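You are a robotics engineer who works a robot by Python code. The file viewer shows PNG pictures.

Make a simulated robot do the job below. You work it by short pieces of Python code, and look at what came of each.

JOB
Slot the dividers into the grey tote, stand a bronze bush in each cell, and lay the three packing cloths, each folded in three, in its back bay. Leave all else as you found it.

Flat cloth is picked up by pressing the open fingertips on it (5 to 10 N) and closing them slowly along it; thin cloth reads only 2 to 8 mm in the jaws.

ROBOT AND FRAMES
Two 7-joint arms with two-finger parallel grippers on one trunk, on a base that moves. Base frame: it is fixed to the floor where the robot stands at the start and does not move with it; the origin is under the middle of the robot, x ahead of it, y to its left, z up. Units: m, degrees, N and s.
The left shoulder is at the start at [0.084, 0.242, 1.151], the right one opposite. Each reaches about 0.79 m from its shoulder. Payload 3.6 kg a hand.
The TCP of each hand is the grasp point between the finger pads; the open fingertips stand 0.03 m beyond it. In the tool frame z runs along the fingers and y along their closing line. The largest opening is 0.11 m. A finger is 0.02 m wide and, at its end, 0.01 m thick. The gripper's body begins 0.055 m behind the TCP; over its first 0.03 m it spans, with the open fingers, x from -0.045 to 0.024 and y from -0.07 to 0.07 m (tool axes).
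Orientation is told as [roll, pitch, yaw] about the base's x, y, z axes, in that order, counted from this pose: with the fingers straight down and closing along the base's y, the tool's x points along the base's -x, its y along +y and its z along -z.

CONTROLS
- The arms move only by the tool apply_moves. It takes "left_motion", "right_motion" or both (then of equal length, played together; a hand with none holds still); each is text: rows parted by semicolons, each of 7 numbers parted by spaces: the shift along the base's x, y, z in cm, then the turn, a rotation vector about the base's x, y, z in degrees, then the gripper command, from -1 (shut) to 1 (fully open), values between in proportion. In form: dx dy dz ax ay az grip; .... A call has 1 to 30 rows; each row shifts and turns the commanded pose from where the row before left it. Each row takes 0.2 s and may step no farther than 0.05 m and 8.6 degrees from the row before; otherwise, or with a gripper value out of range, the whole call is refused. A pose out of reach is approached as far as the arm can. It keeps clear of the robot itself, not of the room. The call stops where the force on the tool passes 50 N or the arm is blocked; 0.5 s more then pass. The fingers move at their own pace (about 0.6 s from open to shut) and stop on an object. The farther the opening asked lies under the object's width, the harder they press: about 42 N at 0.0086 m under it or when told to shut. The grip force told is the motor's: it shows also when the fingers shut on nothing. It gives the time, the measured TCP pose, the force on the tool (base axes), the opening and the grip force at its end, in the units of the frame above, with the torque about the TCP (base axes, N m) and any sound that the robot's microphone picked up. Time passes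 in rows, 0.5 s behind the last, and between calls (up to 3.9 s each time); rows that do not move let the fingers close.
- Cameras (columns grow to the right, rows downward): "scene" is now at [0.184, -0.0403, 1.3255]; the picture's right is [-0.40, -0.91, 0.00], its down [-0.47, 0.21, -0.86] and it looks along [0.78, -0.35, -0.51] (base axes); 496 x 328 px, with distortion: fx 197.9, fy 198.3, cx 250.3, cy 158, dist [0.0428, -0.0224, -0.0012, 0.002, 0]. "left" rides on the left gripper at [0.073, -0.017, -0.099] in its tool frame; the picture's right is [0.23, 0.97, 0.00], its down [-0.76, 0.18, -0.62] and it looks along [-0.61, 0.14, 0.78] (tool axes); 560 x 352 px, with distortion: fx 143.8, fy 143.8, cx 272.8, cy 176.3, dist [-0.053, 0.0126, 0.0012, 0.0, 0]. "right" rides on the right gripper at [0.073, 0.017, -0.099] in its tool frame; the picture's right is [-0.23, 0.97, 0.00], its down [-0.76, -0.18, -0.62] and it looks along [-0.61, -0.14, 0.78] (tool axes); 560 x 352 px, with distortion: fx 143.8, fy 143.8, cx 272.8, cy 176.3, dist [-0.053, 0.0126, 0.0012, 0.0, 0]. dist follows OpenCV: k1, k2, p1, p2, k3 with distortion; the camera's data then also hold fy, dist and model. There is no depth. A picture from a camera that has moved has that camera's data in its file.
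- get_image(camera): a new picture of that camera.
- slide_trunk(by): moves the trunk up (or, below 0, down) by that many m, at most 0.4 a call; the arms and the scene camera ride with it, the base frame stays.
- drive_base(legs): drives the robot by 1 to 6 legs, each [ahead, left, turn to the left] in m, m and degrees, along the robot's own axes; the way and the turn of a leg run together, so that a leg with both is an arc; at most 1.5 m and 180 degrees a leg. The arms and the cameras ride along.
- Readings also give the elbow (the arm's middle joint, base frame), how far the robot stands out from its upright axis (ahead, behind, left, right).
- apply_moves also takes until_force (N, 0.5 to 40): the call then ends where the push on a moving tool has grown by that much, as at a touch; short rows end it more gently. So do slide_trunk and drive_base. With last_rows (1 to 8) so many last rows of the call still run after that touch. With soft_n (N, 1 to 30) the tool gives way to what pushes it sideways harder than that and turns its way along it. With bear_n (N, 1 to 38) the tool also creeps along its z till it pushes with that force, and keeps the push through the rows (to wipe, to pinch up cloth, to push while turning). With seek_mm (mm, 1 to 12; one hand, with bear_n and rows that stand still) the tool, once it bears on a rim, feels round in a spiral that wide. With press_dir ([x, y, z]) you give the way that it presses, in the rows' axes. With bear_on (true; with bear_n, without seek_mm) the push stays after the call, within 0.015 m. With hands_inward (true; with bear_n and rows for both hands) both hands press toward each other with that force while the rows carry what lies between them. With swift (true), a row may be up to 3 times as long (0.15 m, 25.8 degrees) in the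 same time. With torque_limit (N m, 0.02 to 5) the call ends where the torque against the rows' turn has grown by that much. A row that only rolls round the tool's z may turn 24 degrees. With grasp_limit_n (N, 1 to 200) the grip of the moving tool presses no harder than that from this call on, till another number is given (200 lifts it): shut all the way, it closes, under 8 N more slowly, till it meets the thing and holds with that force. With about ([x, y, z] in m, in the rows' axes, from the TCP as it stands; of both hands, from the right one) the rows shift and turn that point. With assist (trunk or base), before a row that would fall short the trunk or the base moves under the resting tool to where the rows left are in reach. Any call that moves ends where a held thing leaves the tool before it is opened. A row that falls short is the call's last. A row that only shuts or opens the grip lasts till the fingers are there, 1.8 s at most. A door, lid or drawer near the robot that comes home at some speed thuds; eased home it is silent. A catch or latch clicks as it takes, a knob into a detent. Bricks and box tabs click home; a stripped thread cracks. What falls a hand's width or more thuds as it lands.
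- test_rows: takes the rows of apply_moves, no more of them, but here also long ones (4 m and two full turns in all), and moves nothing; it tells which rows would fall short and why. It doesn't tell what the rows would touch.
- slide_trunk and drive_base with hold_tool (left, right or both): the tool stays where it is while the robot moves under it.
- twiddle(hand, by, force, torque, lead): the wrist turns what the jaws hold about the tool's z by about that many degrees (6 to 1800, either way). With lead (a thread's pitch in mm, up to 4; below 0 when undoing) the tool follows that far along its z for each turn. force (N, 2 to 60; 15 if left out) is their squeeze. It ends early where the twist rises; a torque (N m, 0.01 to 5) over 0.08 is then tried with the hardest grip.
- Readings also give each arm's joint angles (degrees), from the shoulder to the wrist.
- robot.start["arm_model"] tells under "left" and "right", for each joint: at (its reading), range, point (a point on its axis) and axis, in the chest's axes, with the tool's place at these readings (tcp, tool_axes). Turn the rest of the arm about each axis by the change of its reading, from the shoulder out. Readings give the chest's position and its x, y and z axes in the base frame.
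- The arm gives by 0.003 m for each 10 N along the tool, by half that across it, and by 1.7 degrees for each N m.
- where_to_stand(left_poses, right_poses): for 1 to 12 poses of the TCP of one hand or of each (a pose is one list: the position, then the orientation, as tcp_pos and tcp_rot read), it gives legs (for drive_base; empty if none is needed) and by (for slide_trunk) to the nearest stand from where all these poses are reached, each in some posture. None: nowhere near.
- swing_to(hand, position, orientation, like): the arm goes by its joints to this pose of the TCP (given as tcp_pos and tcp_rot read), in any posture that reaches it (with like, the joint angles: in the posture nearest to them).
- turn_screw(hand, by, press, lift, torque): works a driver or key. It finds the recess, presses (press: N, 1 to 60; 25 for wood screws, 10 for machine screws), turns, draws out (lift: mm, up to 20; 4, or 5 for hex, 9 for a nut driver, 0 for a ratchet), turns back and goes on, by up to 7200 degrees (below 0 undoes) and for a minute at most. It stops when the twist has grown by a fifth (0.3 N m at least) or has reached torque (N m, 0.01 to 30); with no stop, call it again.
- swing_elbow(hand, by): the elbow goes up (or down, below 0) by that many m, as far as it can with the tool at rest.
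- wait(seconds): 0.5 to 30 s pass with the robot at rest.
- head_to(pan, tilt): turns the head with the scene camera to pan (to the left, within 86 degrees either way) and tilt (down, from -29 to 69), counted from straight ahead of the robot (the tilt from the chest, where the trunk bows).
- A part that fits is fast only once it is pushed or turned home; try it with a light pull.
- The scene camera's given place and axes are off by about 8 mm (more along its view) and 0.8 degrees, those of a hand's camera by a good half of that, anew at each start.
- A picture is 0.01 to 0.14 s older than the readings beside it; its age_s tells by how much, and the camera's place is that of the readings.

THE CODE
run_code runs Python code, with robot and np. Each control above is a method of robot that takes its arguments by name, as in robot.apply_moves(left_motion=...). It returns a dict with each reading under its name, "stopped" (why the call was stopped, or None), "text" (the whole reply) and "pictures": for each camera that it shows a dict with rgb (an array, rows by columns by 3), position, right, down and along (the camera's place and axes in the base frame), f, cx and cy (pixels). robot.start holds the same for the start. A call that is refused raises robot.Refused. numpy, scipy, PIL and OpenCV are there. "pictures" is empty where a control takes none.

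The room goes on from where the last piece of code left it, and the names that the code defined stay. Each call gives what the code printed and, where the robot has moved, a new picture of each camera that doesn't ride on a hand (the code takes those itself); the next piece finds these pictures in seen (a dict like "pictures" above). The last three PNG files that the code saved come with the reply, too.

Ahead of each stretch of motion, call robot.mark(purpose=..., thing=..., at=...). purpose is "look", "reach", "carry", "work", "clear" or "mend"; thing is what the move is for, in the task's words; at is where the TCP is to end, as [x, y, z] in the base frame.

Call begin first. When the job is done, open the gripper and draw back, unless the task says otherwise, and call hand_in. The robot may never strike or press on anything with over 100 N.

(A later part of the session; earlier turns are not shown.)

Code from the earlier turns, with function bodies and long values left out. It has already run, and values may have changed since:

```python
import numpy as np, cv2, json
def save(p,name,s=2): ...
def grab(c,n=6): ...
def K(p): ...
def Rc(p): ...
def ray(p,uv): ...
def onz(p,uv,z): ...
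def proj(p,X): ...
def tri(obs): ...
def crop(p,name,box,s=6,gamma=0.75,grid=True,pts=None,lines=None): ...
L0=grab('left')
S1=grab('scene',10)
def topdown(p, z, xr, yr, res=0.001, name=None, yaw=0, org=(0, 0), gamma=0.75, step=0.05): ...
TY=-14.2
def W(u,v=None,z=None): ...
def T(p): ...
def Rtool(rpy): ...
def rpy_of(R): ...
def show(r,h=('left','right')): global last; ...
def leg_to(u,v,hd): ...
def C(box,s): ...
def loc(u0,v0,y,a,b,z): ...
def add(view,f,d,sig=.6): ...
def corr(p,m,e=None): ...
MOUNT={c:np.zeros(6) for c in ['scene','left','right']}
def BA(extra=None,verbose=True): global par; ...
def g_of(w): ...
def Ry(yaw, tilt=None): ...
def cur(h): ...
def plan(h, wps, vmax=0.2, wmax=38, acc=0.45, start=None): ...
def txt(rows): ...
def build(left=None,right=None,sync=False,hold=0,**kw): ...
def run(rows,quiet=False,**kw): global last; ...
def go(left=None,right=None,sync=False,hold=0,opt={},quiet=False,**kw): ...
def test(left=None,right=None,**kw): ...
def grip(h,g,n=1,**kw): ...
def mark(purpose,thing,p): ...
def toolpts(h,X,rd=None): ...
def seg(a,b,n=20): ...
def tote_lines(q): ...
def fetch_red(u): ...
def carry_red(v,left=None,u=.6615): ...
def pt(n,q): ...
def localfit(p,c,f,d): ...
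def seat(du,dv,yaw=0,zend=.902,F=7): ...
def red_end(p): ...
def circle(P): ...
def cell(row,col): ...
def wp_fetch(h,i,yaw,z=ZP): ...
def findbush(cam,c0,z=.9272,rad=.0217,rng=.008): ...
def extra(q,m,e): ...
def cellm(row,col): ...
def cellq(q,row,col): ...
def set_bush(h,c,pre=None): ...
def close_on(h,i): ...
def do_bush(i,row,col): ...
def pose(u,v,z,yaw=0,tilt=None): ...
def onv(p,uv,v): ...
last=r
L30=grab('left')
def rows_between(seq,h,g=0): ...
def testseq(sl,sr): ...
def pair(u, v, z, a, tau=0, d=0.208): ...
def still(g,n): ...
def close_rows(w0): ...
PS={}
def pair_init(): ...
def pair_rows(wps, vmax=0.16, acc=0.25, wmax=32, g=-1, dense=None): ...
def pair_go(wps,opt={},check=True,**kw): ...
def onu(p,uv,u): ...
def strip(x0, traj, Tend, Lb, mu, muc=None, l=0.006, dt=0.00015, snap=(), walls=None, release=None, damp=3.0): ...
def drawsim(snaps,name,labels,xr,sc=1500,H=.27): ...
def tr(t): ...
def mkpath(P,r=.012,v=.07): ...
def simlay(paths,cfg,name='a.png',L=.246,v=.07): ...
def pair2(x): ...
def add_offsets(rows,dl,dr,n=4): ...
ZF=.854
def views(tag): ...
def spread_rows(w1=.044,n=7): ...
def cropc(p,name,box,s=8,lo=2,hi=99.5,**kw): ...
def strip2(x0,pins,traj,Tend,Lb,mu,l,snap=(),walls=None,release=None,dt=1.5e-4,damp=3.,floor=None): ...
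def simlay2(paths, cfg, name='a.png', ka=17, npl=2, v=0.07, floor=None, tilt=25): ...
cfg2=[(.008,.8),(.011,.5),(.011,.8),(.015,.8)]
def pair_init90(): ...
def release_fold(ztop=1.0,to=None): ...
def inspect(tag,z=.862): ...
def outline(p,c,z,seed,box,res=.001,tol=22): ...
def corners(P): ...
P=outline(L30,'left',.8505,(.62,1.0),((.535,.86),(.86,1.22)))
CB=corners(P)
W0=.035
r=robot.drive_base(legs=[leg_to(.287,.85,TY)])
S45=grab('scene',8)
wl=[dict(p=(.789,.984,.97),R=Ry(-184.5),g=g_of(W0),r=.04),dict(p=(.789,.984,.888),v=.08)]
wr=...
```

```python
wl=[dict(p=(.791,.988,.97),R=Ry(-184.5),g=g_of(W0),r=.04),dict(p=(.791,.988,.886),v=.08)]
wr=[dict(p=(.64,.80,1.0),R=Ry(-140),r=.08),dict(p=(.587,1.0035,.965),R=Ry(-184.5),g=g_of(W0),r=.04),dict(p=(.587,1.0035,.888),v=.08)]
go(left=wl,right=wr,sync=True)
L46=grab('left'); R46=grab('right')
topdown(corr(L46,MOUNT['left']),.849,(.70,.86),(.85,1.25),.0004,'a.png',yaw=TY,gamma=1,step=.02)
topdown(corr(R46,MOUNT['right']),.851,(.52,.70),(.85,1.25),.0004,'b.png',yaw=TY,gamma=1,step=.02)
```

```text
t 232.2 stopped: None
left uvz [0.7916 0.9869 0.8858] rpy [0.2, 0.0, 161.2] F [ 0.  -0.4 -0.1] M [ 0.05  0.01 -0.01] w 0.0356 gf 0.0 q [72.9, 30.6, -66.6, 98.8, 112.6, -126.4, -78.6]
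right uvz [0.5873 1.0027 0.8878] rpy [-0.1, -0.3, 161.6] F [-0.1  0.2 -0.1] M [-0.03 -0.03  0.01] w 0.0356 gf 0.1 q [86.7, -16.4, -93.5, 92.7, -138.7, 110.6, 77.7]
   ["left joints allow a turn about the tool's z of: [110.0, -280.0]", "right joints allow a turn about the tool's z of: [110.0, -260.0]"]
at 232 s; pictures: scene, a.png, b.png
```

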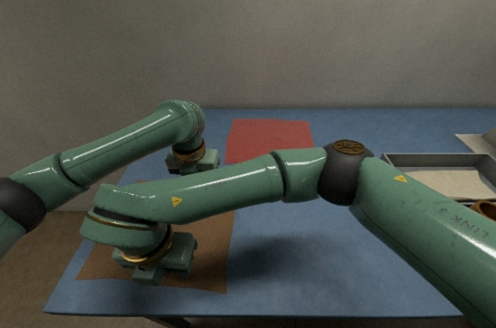

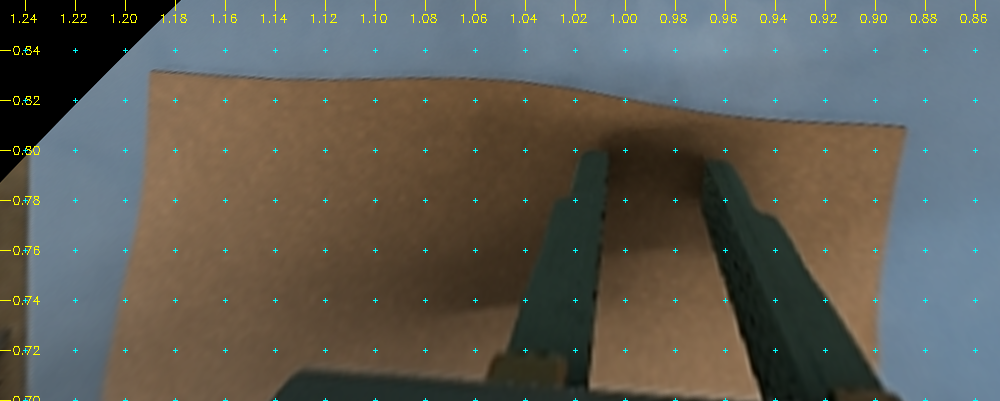

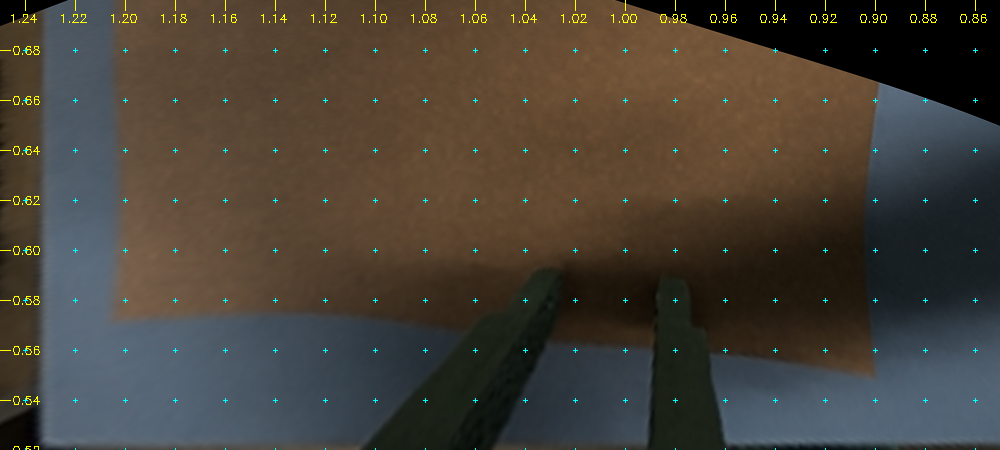

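```python
def pinch(dl=(0,0),dr=(0,0),w0=None):
    g0=g_of(w0 or W0)
    rl=np.array([np.r_[W(*dl,-.002)*100,0,0,0,g0],np.r_[W(0,0,-.003)*100,0,0,0,g0]])
    rr=np.array([np.r_[W(*dr,-.002)*100,0,0,0,g0],np.r_[W(0,0,-.003)*100,0,0,0,g0]])
    r=run({'left':np.vstack([rl,still(g0,3)]),'right':np.vstack([rr,still(g0,3)])},bear_n=7)
    assert min(r['left_contact_force'][2],r['right_contact_force'][2])>4
    c=np.array([[0,0,0,0,0,0,g_of(w)] for w in list(np.arange((w0 or W0)-.0055,.004,-.0055))+[0,0]],float)
    return run({'left':c,'right':c},bear_n=7)
mark('work','brown packing cloth',(.7916,.99,.879))
pinch(dl=(0,.003))
L47=grab('left'); R47=grab('right')
crop(L47,'a.png',(170,60,370,220),5,gamma=.8); crop(R47,'b.png',(170,60,370,220),5,gamma=.6)
```

```text
t 233.6 stopped: None
left uvz [0.7912 0.9888 0.878 ] rpy [-0.2, 0.2, 161.2] F [-1.7  0.3  8.4] M [0.22 0.02 0.02] w 0.0347 gf 0.0 q [71.8, 30.6, -66.5, 98.6, 110.9, -125.7, -79.6]
right uvz [0.5859 1.0035 0.8812] rpy [-0.1, 0.1, 161.4] F [ 0.6 -0.   6.2] M [-0.09 -0.01  0.01] w 0.0347 gf 0.1 q [86.1, -16.7, -94.3, 92.3, -139.2, 110.0, 78.3]
   ["left joints allow a turn about the tool's z of: [110.0, -260.0]", "right joints allow a turn about the tool's z of: [110.0, -260.0]"]
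t 241.0 stopped: None
left uvz [0.7912 0.9889 0.878 ] rpy [0.1, 0.2, 161.1] F [-1.  -0.8  7.4] M [0.02 0.03 0.  ] w 0.0026 gf 9.0 q [71.7, 30.8, -66.4, 98.7, 110.8, -125.5, -80.0]
right uvz [0.5863 1.0033 0.8812] rpy [0.0, 0.1, 161.4] F [ 0.4 -0.6  4.9] M [-0.05 -0.    0.01] w 0.0023 gf 32.1 q [86.3, -16.8, -94.4, 92.2, -139.0, 109.9, 78.3]
   ["left joints allow a turn about the tool's z of: [110.0, -260.0]", "right joints allow a turn about the tool's z of: [110.0, -260.0]"]
at 241 s; pictures: scene, a.png, b.png
```

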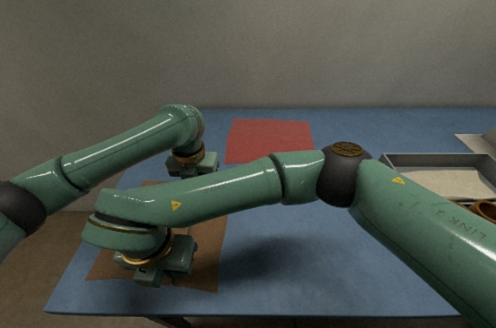

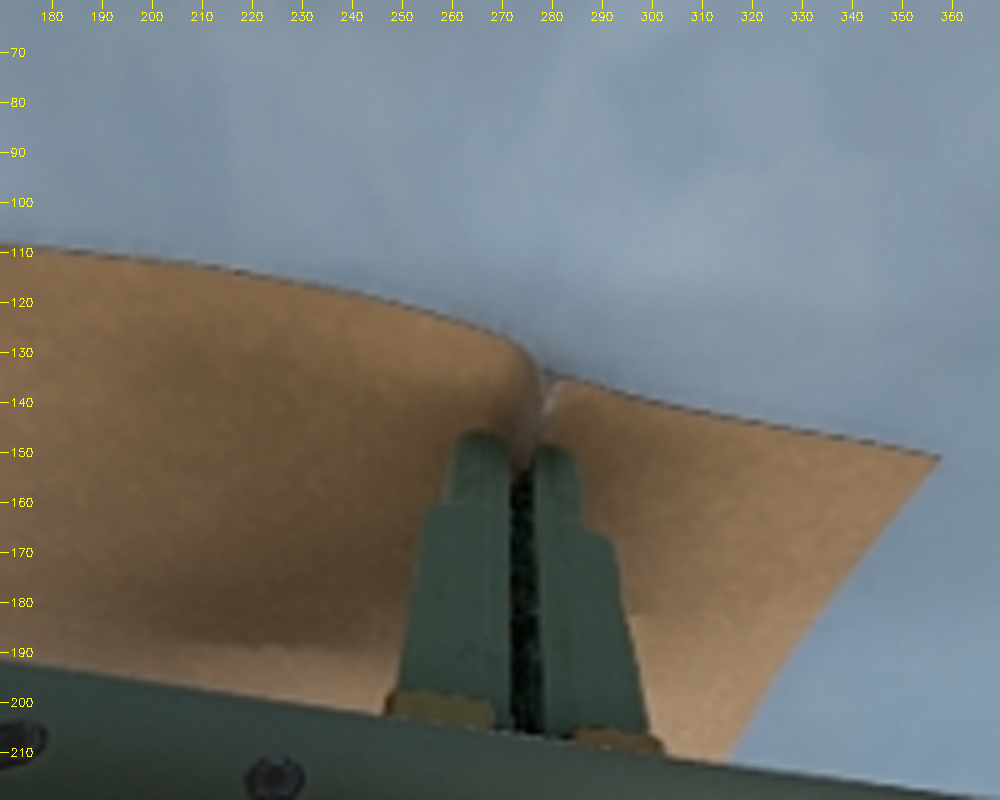

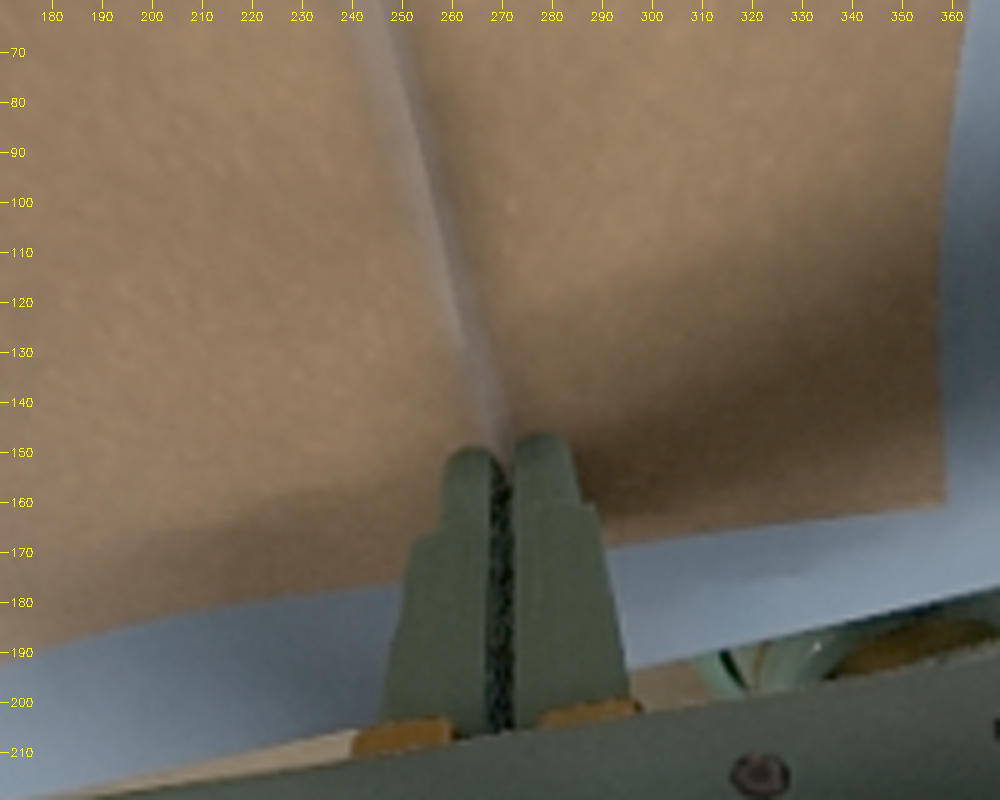

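```python
def lift_turn(a0,vend,zt=1.112):
    pair_init(); PS['x'][3]=a0; PS['da']-=a0; PS['x'][2]-=.003; u,v=PS['x'][:2]
    rows,x=pair_rows([(u,v,.91,a0,0,.02),(u+.01,v-.005,1.03,a0+10,6,.05),(.755,max(v-.09,vend+.05),zt,90,18,.05),(.762,vend,zt,90,18)],vmax=.17,wmax=36)
    n=len(rows['left']); k=n//2
    rows['left'][4:4+k,:3]+=W(0,-.0015,-.002)*100/k; rows['right'][4:4+k,:3]+=W(-.005,.0015,0)*100/k
    t=robot.test_rows(left_motion=txt(rows['left'][:30]),right_motion=txt(rows['right'][:30]))['text']; print(n,t)
    assert 'every row is in reach' in t
    run(rows); PS['x']=x
mark('carry','brown packing cloth',(.756,.435,1.14))
lift_turn(-4.5,.705)
S48=grab('scene',4); crop(S48,'a.png',(200,30,496,300),4,gamma=.6)
```

```text
25 every row is in reach
t 246.5 stopped: None
left uvz [0.7529 0.8063 1.1384] rpy [18.1, 0.0, -104.3] F [-0.1 -1.6 -0.2] M [-0.07 -0.01 -0.05] w 0.0026 gf 9.2 q [126.9, 6.0, -88.2, 92.2, 135.5, -113.0, 33.6]
right uvz [0.7485 0.6039 1.1412] rpy [17.9, -0.2, -104.3] F [-0.   1.7 -0.5] M [ 0.04 -0.02 -0.04] w 0.0023 gf 32.0 q [133.8, 55.6, -95.6, 117.9, -116.0, 113.0, -65.0]
   ["left joints allow a turn about the tool's z of: [240.0, -180.0]", "right joints allow a turn about the tool's z of: [270.0, -110.0]"]
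at 247 s; pictures: scene, a.png
```

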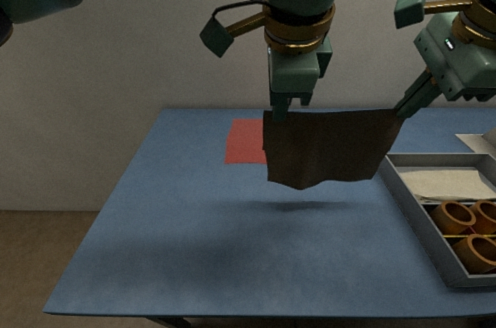

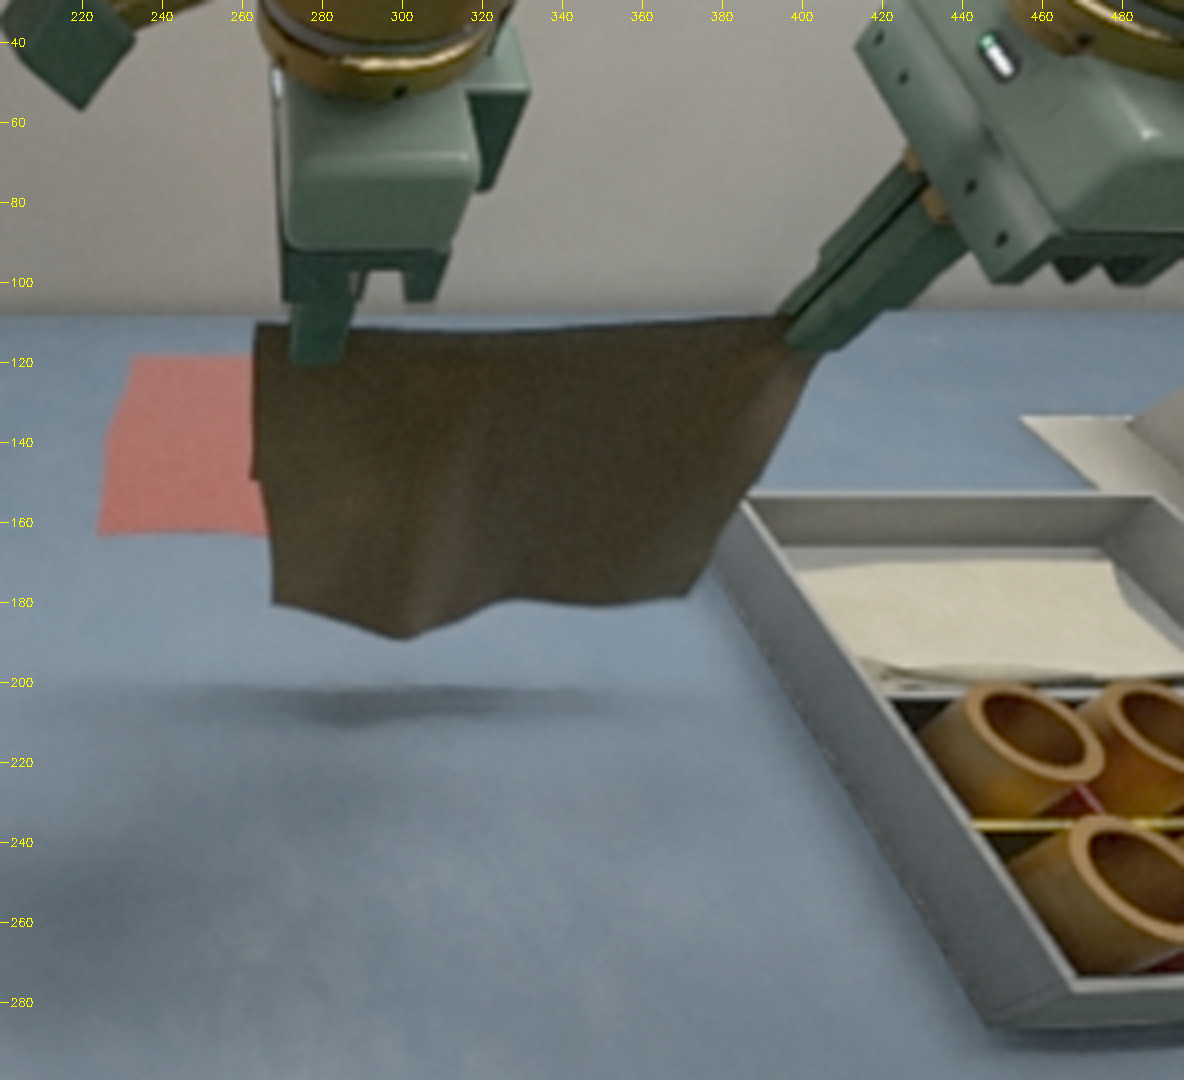

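```python
cs=corr(S48,MOUNT['scene']); fs=C((200,30),4)
print(onu(cs,[fs(273,603),fs(400,640),fs(515,598),fs(688,595)],.76))
def drive_with_cloth(vb):
    b0=T(last['robot x, y, heading'][:2]+[0]); c0=(cur('left')[0]+cur('right')[0])/2
    r=robot.drive_base(legs=[leg_to(.288,vb,TY)]); show(r); print(T(r['robot x, y, heading'][:2]+[0]),r['robot x, y, heading'][2])
    c1=(cur('left')[0]+cur('right')[0])/2; PS['x'][:3]+=c1-c0; print(PS['x'])
drive_with_cloth(.476)
views('49')
```

```text
[[0.76   0.8123 0.9319]
 [0.76   0.7322 0.8961]
 [0.76   0.6734 0.9369]
 [0.76   0.5771 0.94  ]]
t 250.7 stopped: None
left uvz [0.7499 0.4334 1.1386] rpy [18.1, 0.0, -104.3] F [-0.9 -2.1 -0.1] M [-0.04 -0.1  -0.04] w 0.0026 gf 9.4 q [126.8, 6.1, -88.1, 92.2, 135.4, -112.9, 33.5]
right uvz [0.7449 0.2305 1.1405] rpy [17.9, -0.2, -104.3] F [-0.1  2.1 -0.6] M [ 0.04 -0.05 -0.04] w 0.0023 gf 31.8 q [133.8, 55.7, -95.6, 118.0, -116.1, 112.9, -64.9]
[0.289 0.472 0.   ] -14.3
[ 0.7587  0.3318  1.1118 90.     18.    ]
at 251 s; pictures: scene, a.png, b.png, c.png
```

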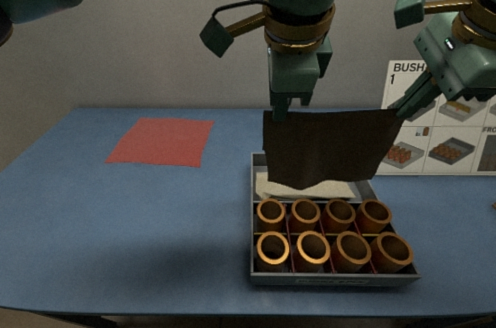

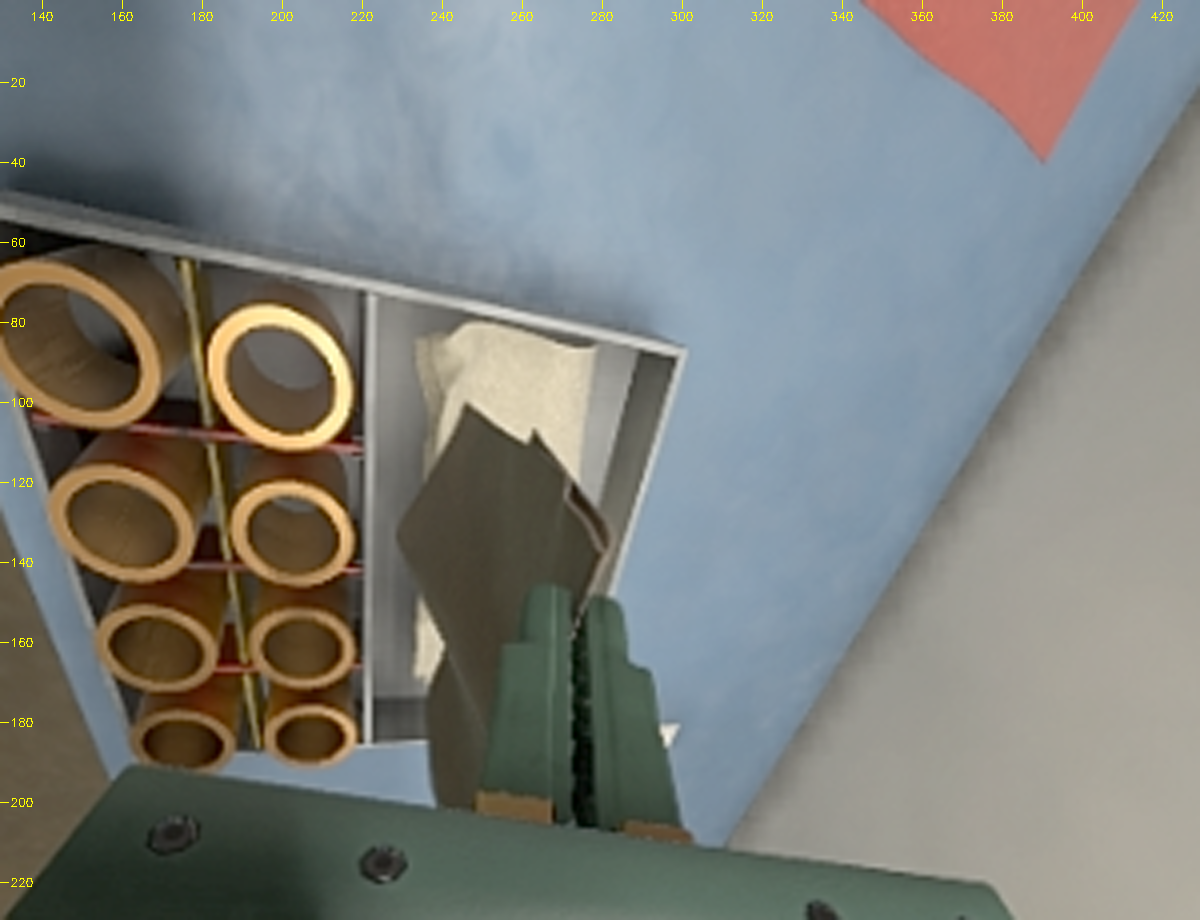

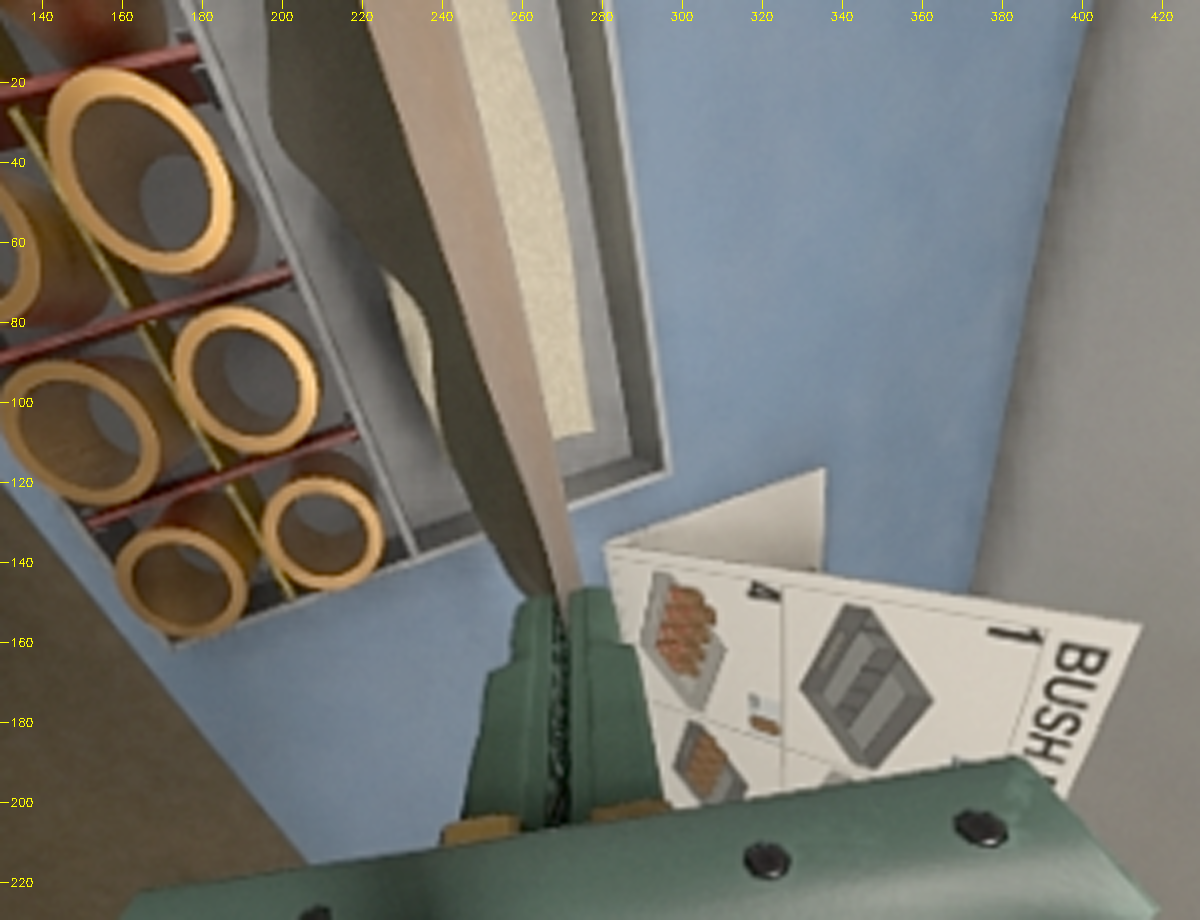

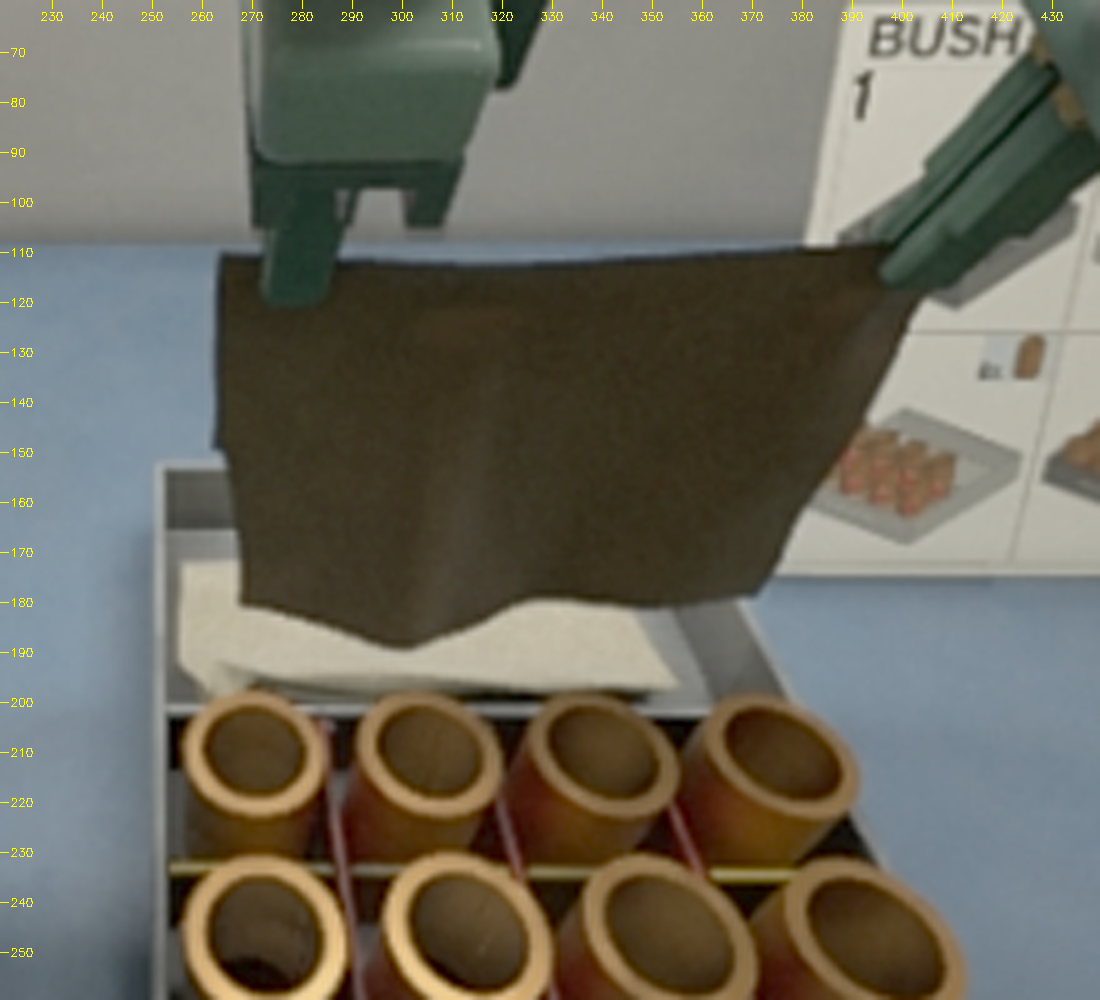

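```python
cl=corr(L49,MOUNT['left']); cr=corr(R49,MOUNT['right']); cs=corr(S49,MOUNT['scene']); f=C((130,0),4); fs=C((220,60),5)
for n,o in dict(bottomL=[(cl,f(466,403)),(cs,fs(241,604))],flute=[(cl,f(397,535)),(cs,fs(402,650))],flute2=[(cr,f(274,135)),(cs,fs(402,650))],valley=[(cr,f(425,310)),(cs,fs(540,598))],flapL=[(cl,f(535,430)),(cs,fs(214,447))],creamFL=[(cl,f(597,347)),(cs,fs(180,562))],creamFR=[(cr,f(594,431)),(cs,fs(620,545))]).items():
    X,e=tri(o); print(n,T(X),e)
print('bottomR',onu(cs,[fs(760,595),fs(660,608)],.762))
print('L cam tote',T(onz(cl,[f(375,294),f(678,357),f(372,741)],.9041)),'R cam',T(onz(cr,[f(417,555),f(664,470)],.9041)))
```

```text
bottomL [0.7623 0.4395 0.9243] [array([0.1, 0.6]), array([-0.4,  0.1])]
flute [0.7322 0.3694 0.9286] [array([0.2, 0.7]), array([-0.6,  0.3])]
flute2 [0.7267 0.3687 0.9355] [array([ 0.1, -1.5]), array([0.7, 0.4])]
valley [0.7587 0.3013 0.9347] [array([-0.1,  0.4]), array([-0.3, -0.1])]
flapL [0.7695 0.4557 1.0188] [array([0. , 0.6]), array([-0.4,  0.1])]
creamFL [0.851  0.4662 0.8532] [array([-0. ,  0.7]), array([-0.5,  0.1])]
creamFR [0.8407 0.2182 0.8799] [array([ 0.1, -0.4]), array([0.3, 0.1])]
bottomR [[0.762  0.1986 0.9327]
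 [0.762  0.2407 0.9229]]
L cam tote [[0.7197 0.4763 0.9041]
 [0.8787 0.4772 0.9041]
 [0.7211 0.195  0.9041]] R cam [[0.7131 0.1891 0.9041]
 [0.8719 0.1887 0.9041]]
at 251 s; pictures: none, as the robot has not moved
```

```python
V1=PS['x'][1]+.008; Z1=ZF+.009
mark('work','brown packing cloth',(.858,.441,.995))
pair_go([(.760,V1,Z1+.225,90,18,.01),(.753,V1,Z1+.194,90,16,.01),(.780,V1,Z1+.175,90,14,.012),(.861,V1,Z1+.102,90,10)],vmax=.07,acc=.1)
views('50')
```

```text
rows 18
t 255.3 stopped: None
left uvz [0.8557 0.4412 0.9929] rpy [10.3, 0.1, -104.6] F [-0.2 -1.3 -0.6] M [-0.03 -0.04 -0.02] w 0.0026 gf 8.9 q [104.6, 1.9, -90.4, 69.1, 117.9, -105.7, 10.4]
right uvz [0.8514 0.239  0.9952] rpy [10.0, -0.2, -104.4] F [-0.1  1.6 -0.4] M [-0.   -0.06 -0.02] w 0.0023 gf 32.1 q [112.5, 43.7, -101.0, 95.1, -118.8, 96.5, -67.9]
   ["left joints allow a turn about the tool's z of: [190.0, -190.0]", "right joints allow a turn about the tool's z of: [260.0, -110.0]"]
at 256 s; pictures: scene, a.png, b.png, c.png
```

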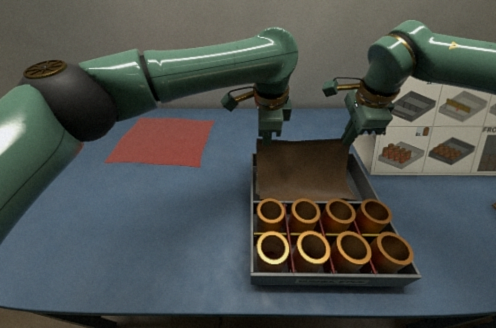

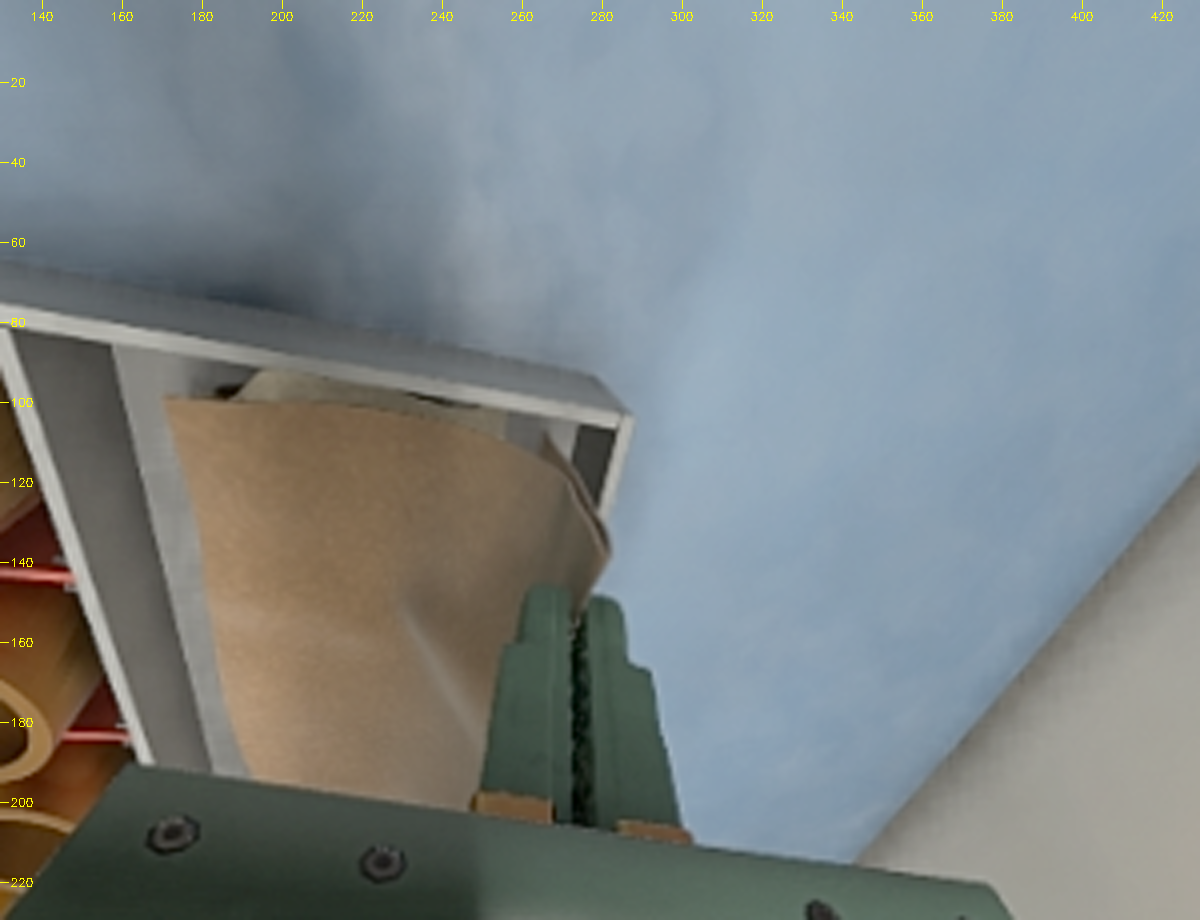

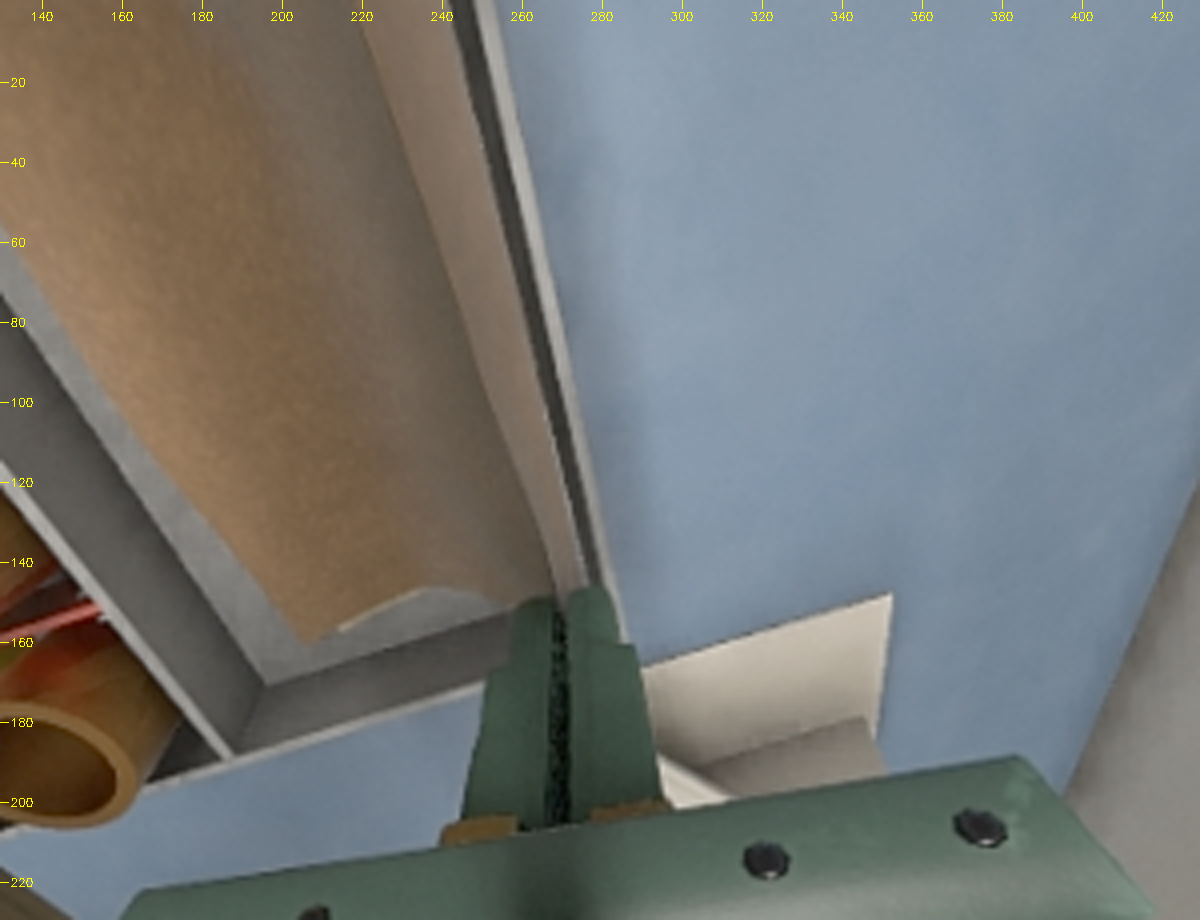

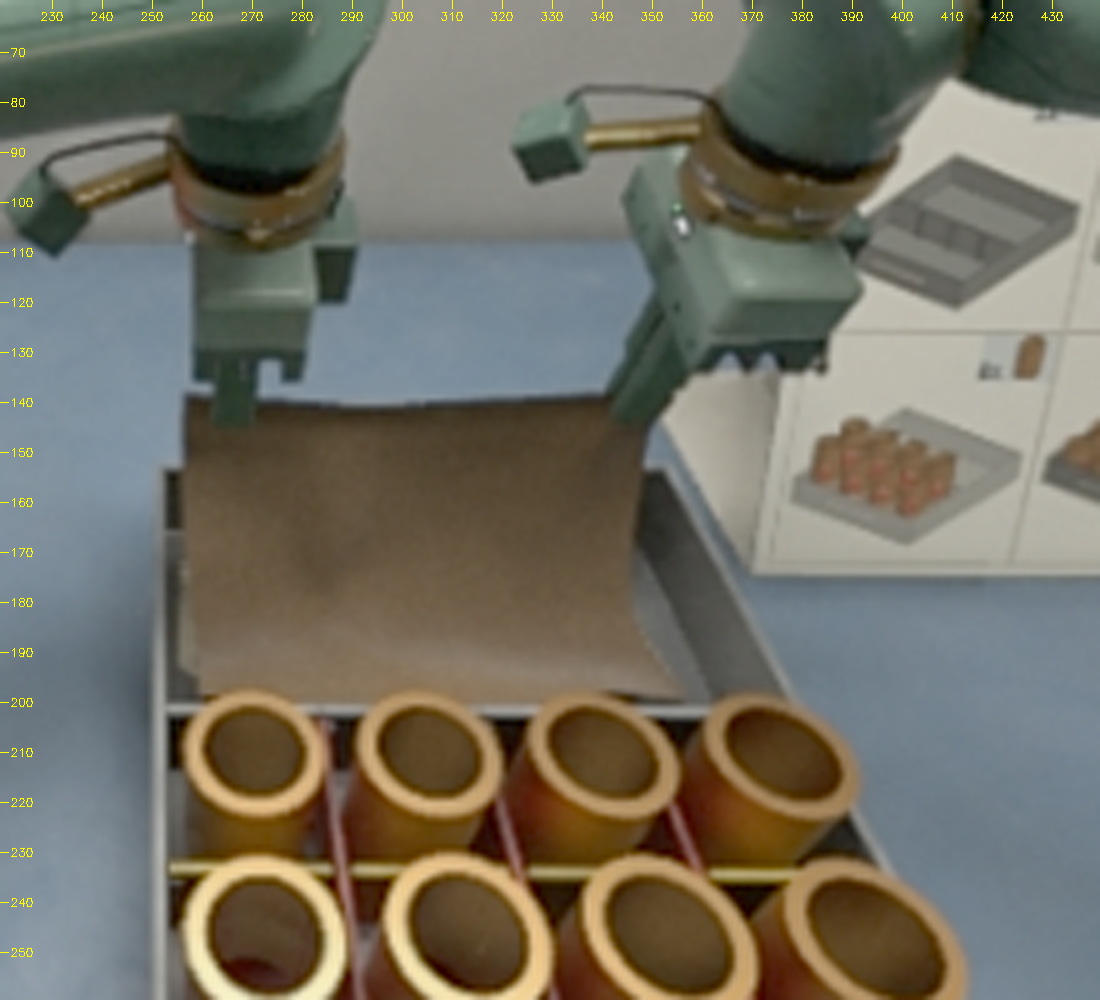

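```python
cl=corr(L50,MOUNT['left']); cr=corr(R50,MOUNT['right']); cs=corr(S50,MOUNT['scene'])
for n,o in dict(NL=[(cl,f(165,397)),(cs,fs(202,699))],NR=[(cr,f(305,646)),(cs,fs(687,697))]).items():
    X,e=tri(o); print(n,T(X),e)
for z in(.86,.872):
    print(z,T(onz(cl,[f(165,397),f(198,540),f(215,670),f(250,775)],z))[:,:2].round(4).tolist(),T(onz(cr,[f(5,235),f(120,410),f(250,570),f(305,646)],z))[:,:2].round(4).tolist())
FL1=([.72,.752,.757,.765,.785,.815,.838,.852,.858,.88],[0,0,.011,.014,.007,.007,.013,.012,0,0])
o=simlay2([[(.728,.206),(.762,.186),(.861,.111),(.873,.114),(.81,.078),(.775,.036),(.768,.024)],[(.728,.206),(.762,.186),(.861,.111),(.868,.122),(.81,.078),(.775,.036),(.768,.024)],[(.728,.206),(.762,.186),(.861,.111),(.80,.075),(.762,.036),(.756,.024)]],cfg2,name='sim.png',tilt=5,floor=FL1)
```

```text
NL [0.7416 0.4568 0.8755] [array([0.2, 0.6]), array([-0.2,  0.1])]
NR [0.7481 0.2125 0.87  ] [array([-0.2, -0.7]), array([ 0.6, -0.1])]
0.86 [[0.7357, 0.4531], [0.7378, 0.4016], [0.7344, 0.3379], [0.7405, 0.2684]] [[0.73, 0.3596], [0.7302, 0.3106], [0.74, 0.2455], [0.7432, 0.2066]]
0.872 [[0.7402, 0.4565], [0.7422, 0.4077], [0.739, 0.3473], [0.7448, 0.2815]] [[0.7361, 0.3573], [0.7364, 0.3108], [0.7456, 0.249], [0.7486, 0.212]]
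0 (0.008, 0.8) end 0.746  crease1 s 0.102 u 0.842  crease2 s 0.192 u 0.754  top edge u 0.853  hmax 0.020
0 (0.011, 0.5) end 0.747  crease1 s 0.102 u 0.839  crease2 s 0.192 u 0.753  top edge u 0.849  hmax 0.024
0 (0.011, 0.8) end 0.747  crease1 s 0.102 u 0.841  crease2 s 0.192 u 0.755  top edge u 0.850  hmax 0.024
0 (0.015, 0.8) end 0.741  crease1 s 0.102 u 0.837  crease2 s 0.192 u 0.760  top edge u 0.852  hmax 0.030
1 (0.008, 0.8) end 0.748  crease1 s 0.096 u 0.837  crease2 s 0.192 u 0.746  top edge u 0.846  hmax 0.018
1 (0.011, 0.5) end 0.749  crease1 s 0.102 u 0.838  crease2 s 0.192 u 0.752  top edge u 0.849  hmax 0.024
1 (0.011, 0.8) end 0.749  crease1 s 0.102 u 0.840  crease2 s 0.192 u 0.754  top edge u 0.850  hmax 0.024
1 (0.015, 0.8) end 0.741  crease1 s 0.102 u 0.837  crease2 s 0.192 u 0.760  top edge u 0.852  hmax 0.030
2 (0.008, 0.8) end 0.746  crease1 s 0.096 u 0.835  crease2 s 0.198 u 0.743  top edge u 0.841  hmax 0.019
2 (0.011, 0.5) end 0.741  crease1 s 0.090 u 0.825  crease2 s 0.192 u 0.734  top edge u 0.833  hmax 0.019
2 (0.011, 0.8) end 0.747  crease1 s 0.090 u 0.830  crease2 s 0.198 u 0.735  top edge u 0.830  hmax 0.021
2 (0.015, 0.8) end 0.740  crease1 s 0.096 u 0.827  crease2 s 0.204 u 0.732  top edge u 0.822  hmax 0.023
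at 256 s; pictures: sim.png
```

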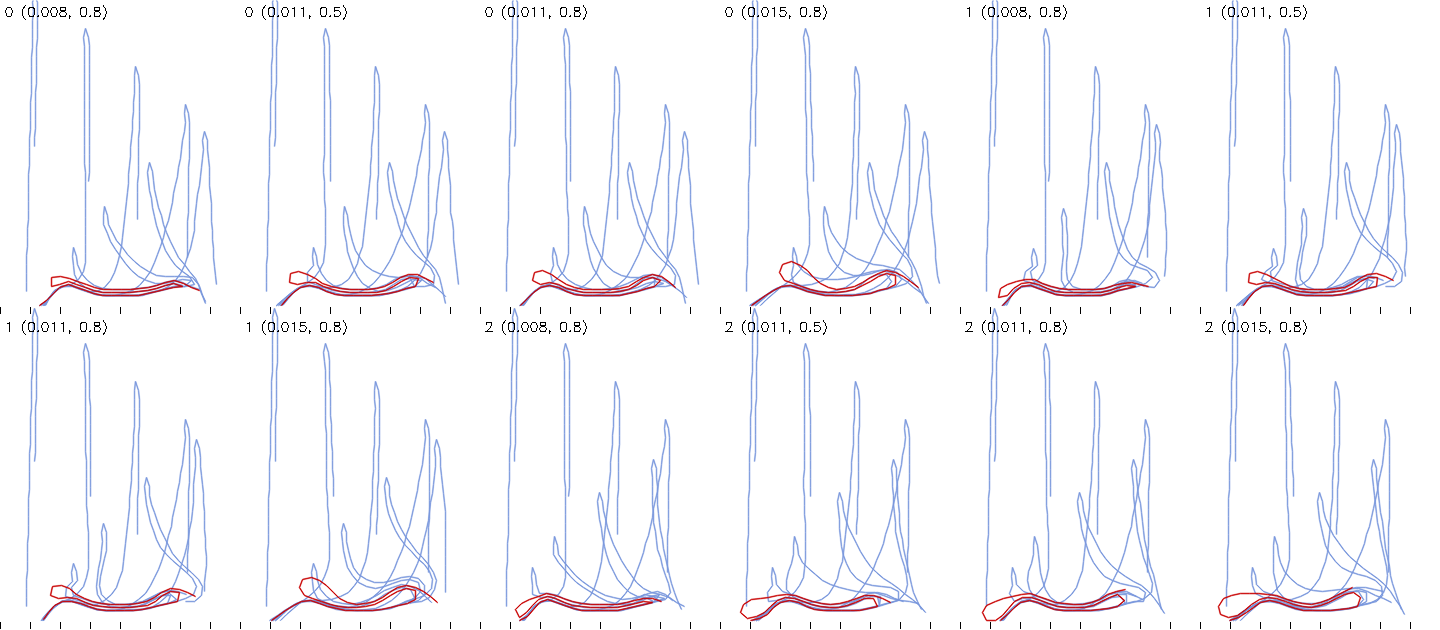

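```python
uf=.764
mark('work','brown packing cloth',(uf,.441,.908))
pair_go([(.871,V1,ZF+.119,90,9,.004),(.808,V1,ZF+.079,90,6,.015),(uf+.007,V1,ZF+.037,90,4,.008),(uf,V1,ZF+.025,90,4)],vmax=.06,acc=.1)
views('51')
```

```text
rows 16
t 259.5 stopped: None
left uvz [0.7617 0.4409 0.9078] rpy [4.4, -0.1, -104.5] F [-0.2 -1.   0.7] M [-0.02 -0.01 -0.01] w 0.0026 gf 8.8 q [97.7, 6.6, -96.1, 89.5, 113.7, -99.8, 24.2]
right uvz [0.757  0.2393 0.909 ] rpy [4.1, -0.1, -104.3] F [-0.1  1.1 -0.3] M [-0.01 -0.07  0.  ] w 0.0023 gf 32.0 q [103.8, 51.9, -103.7, 114.1, -123.8, 92.3, -54.5]
   ["left joints allow a turn about the tool's z of: [210.0, -190.0]", "right joints allow a turn about the tool's z of: [250.0, -120.0]"]
at 260 s; pictures: scene, a.png, b.png, c.png
```

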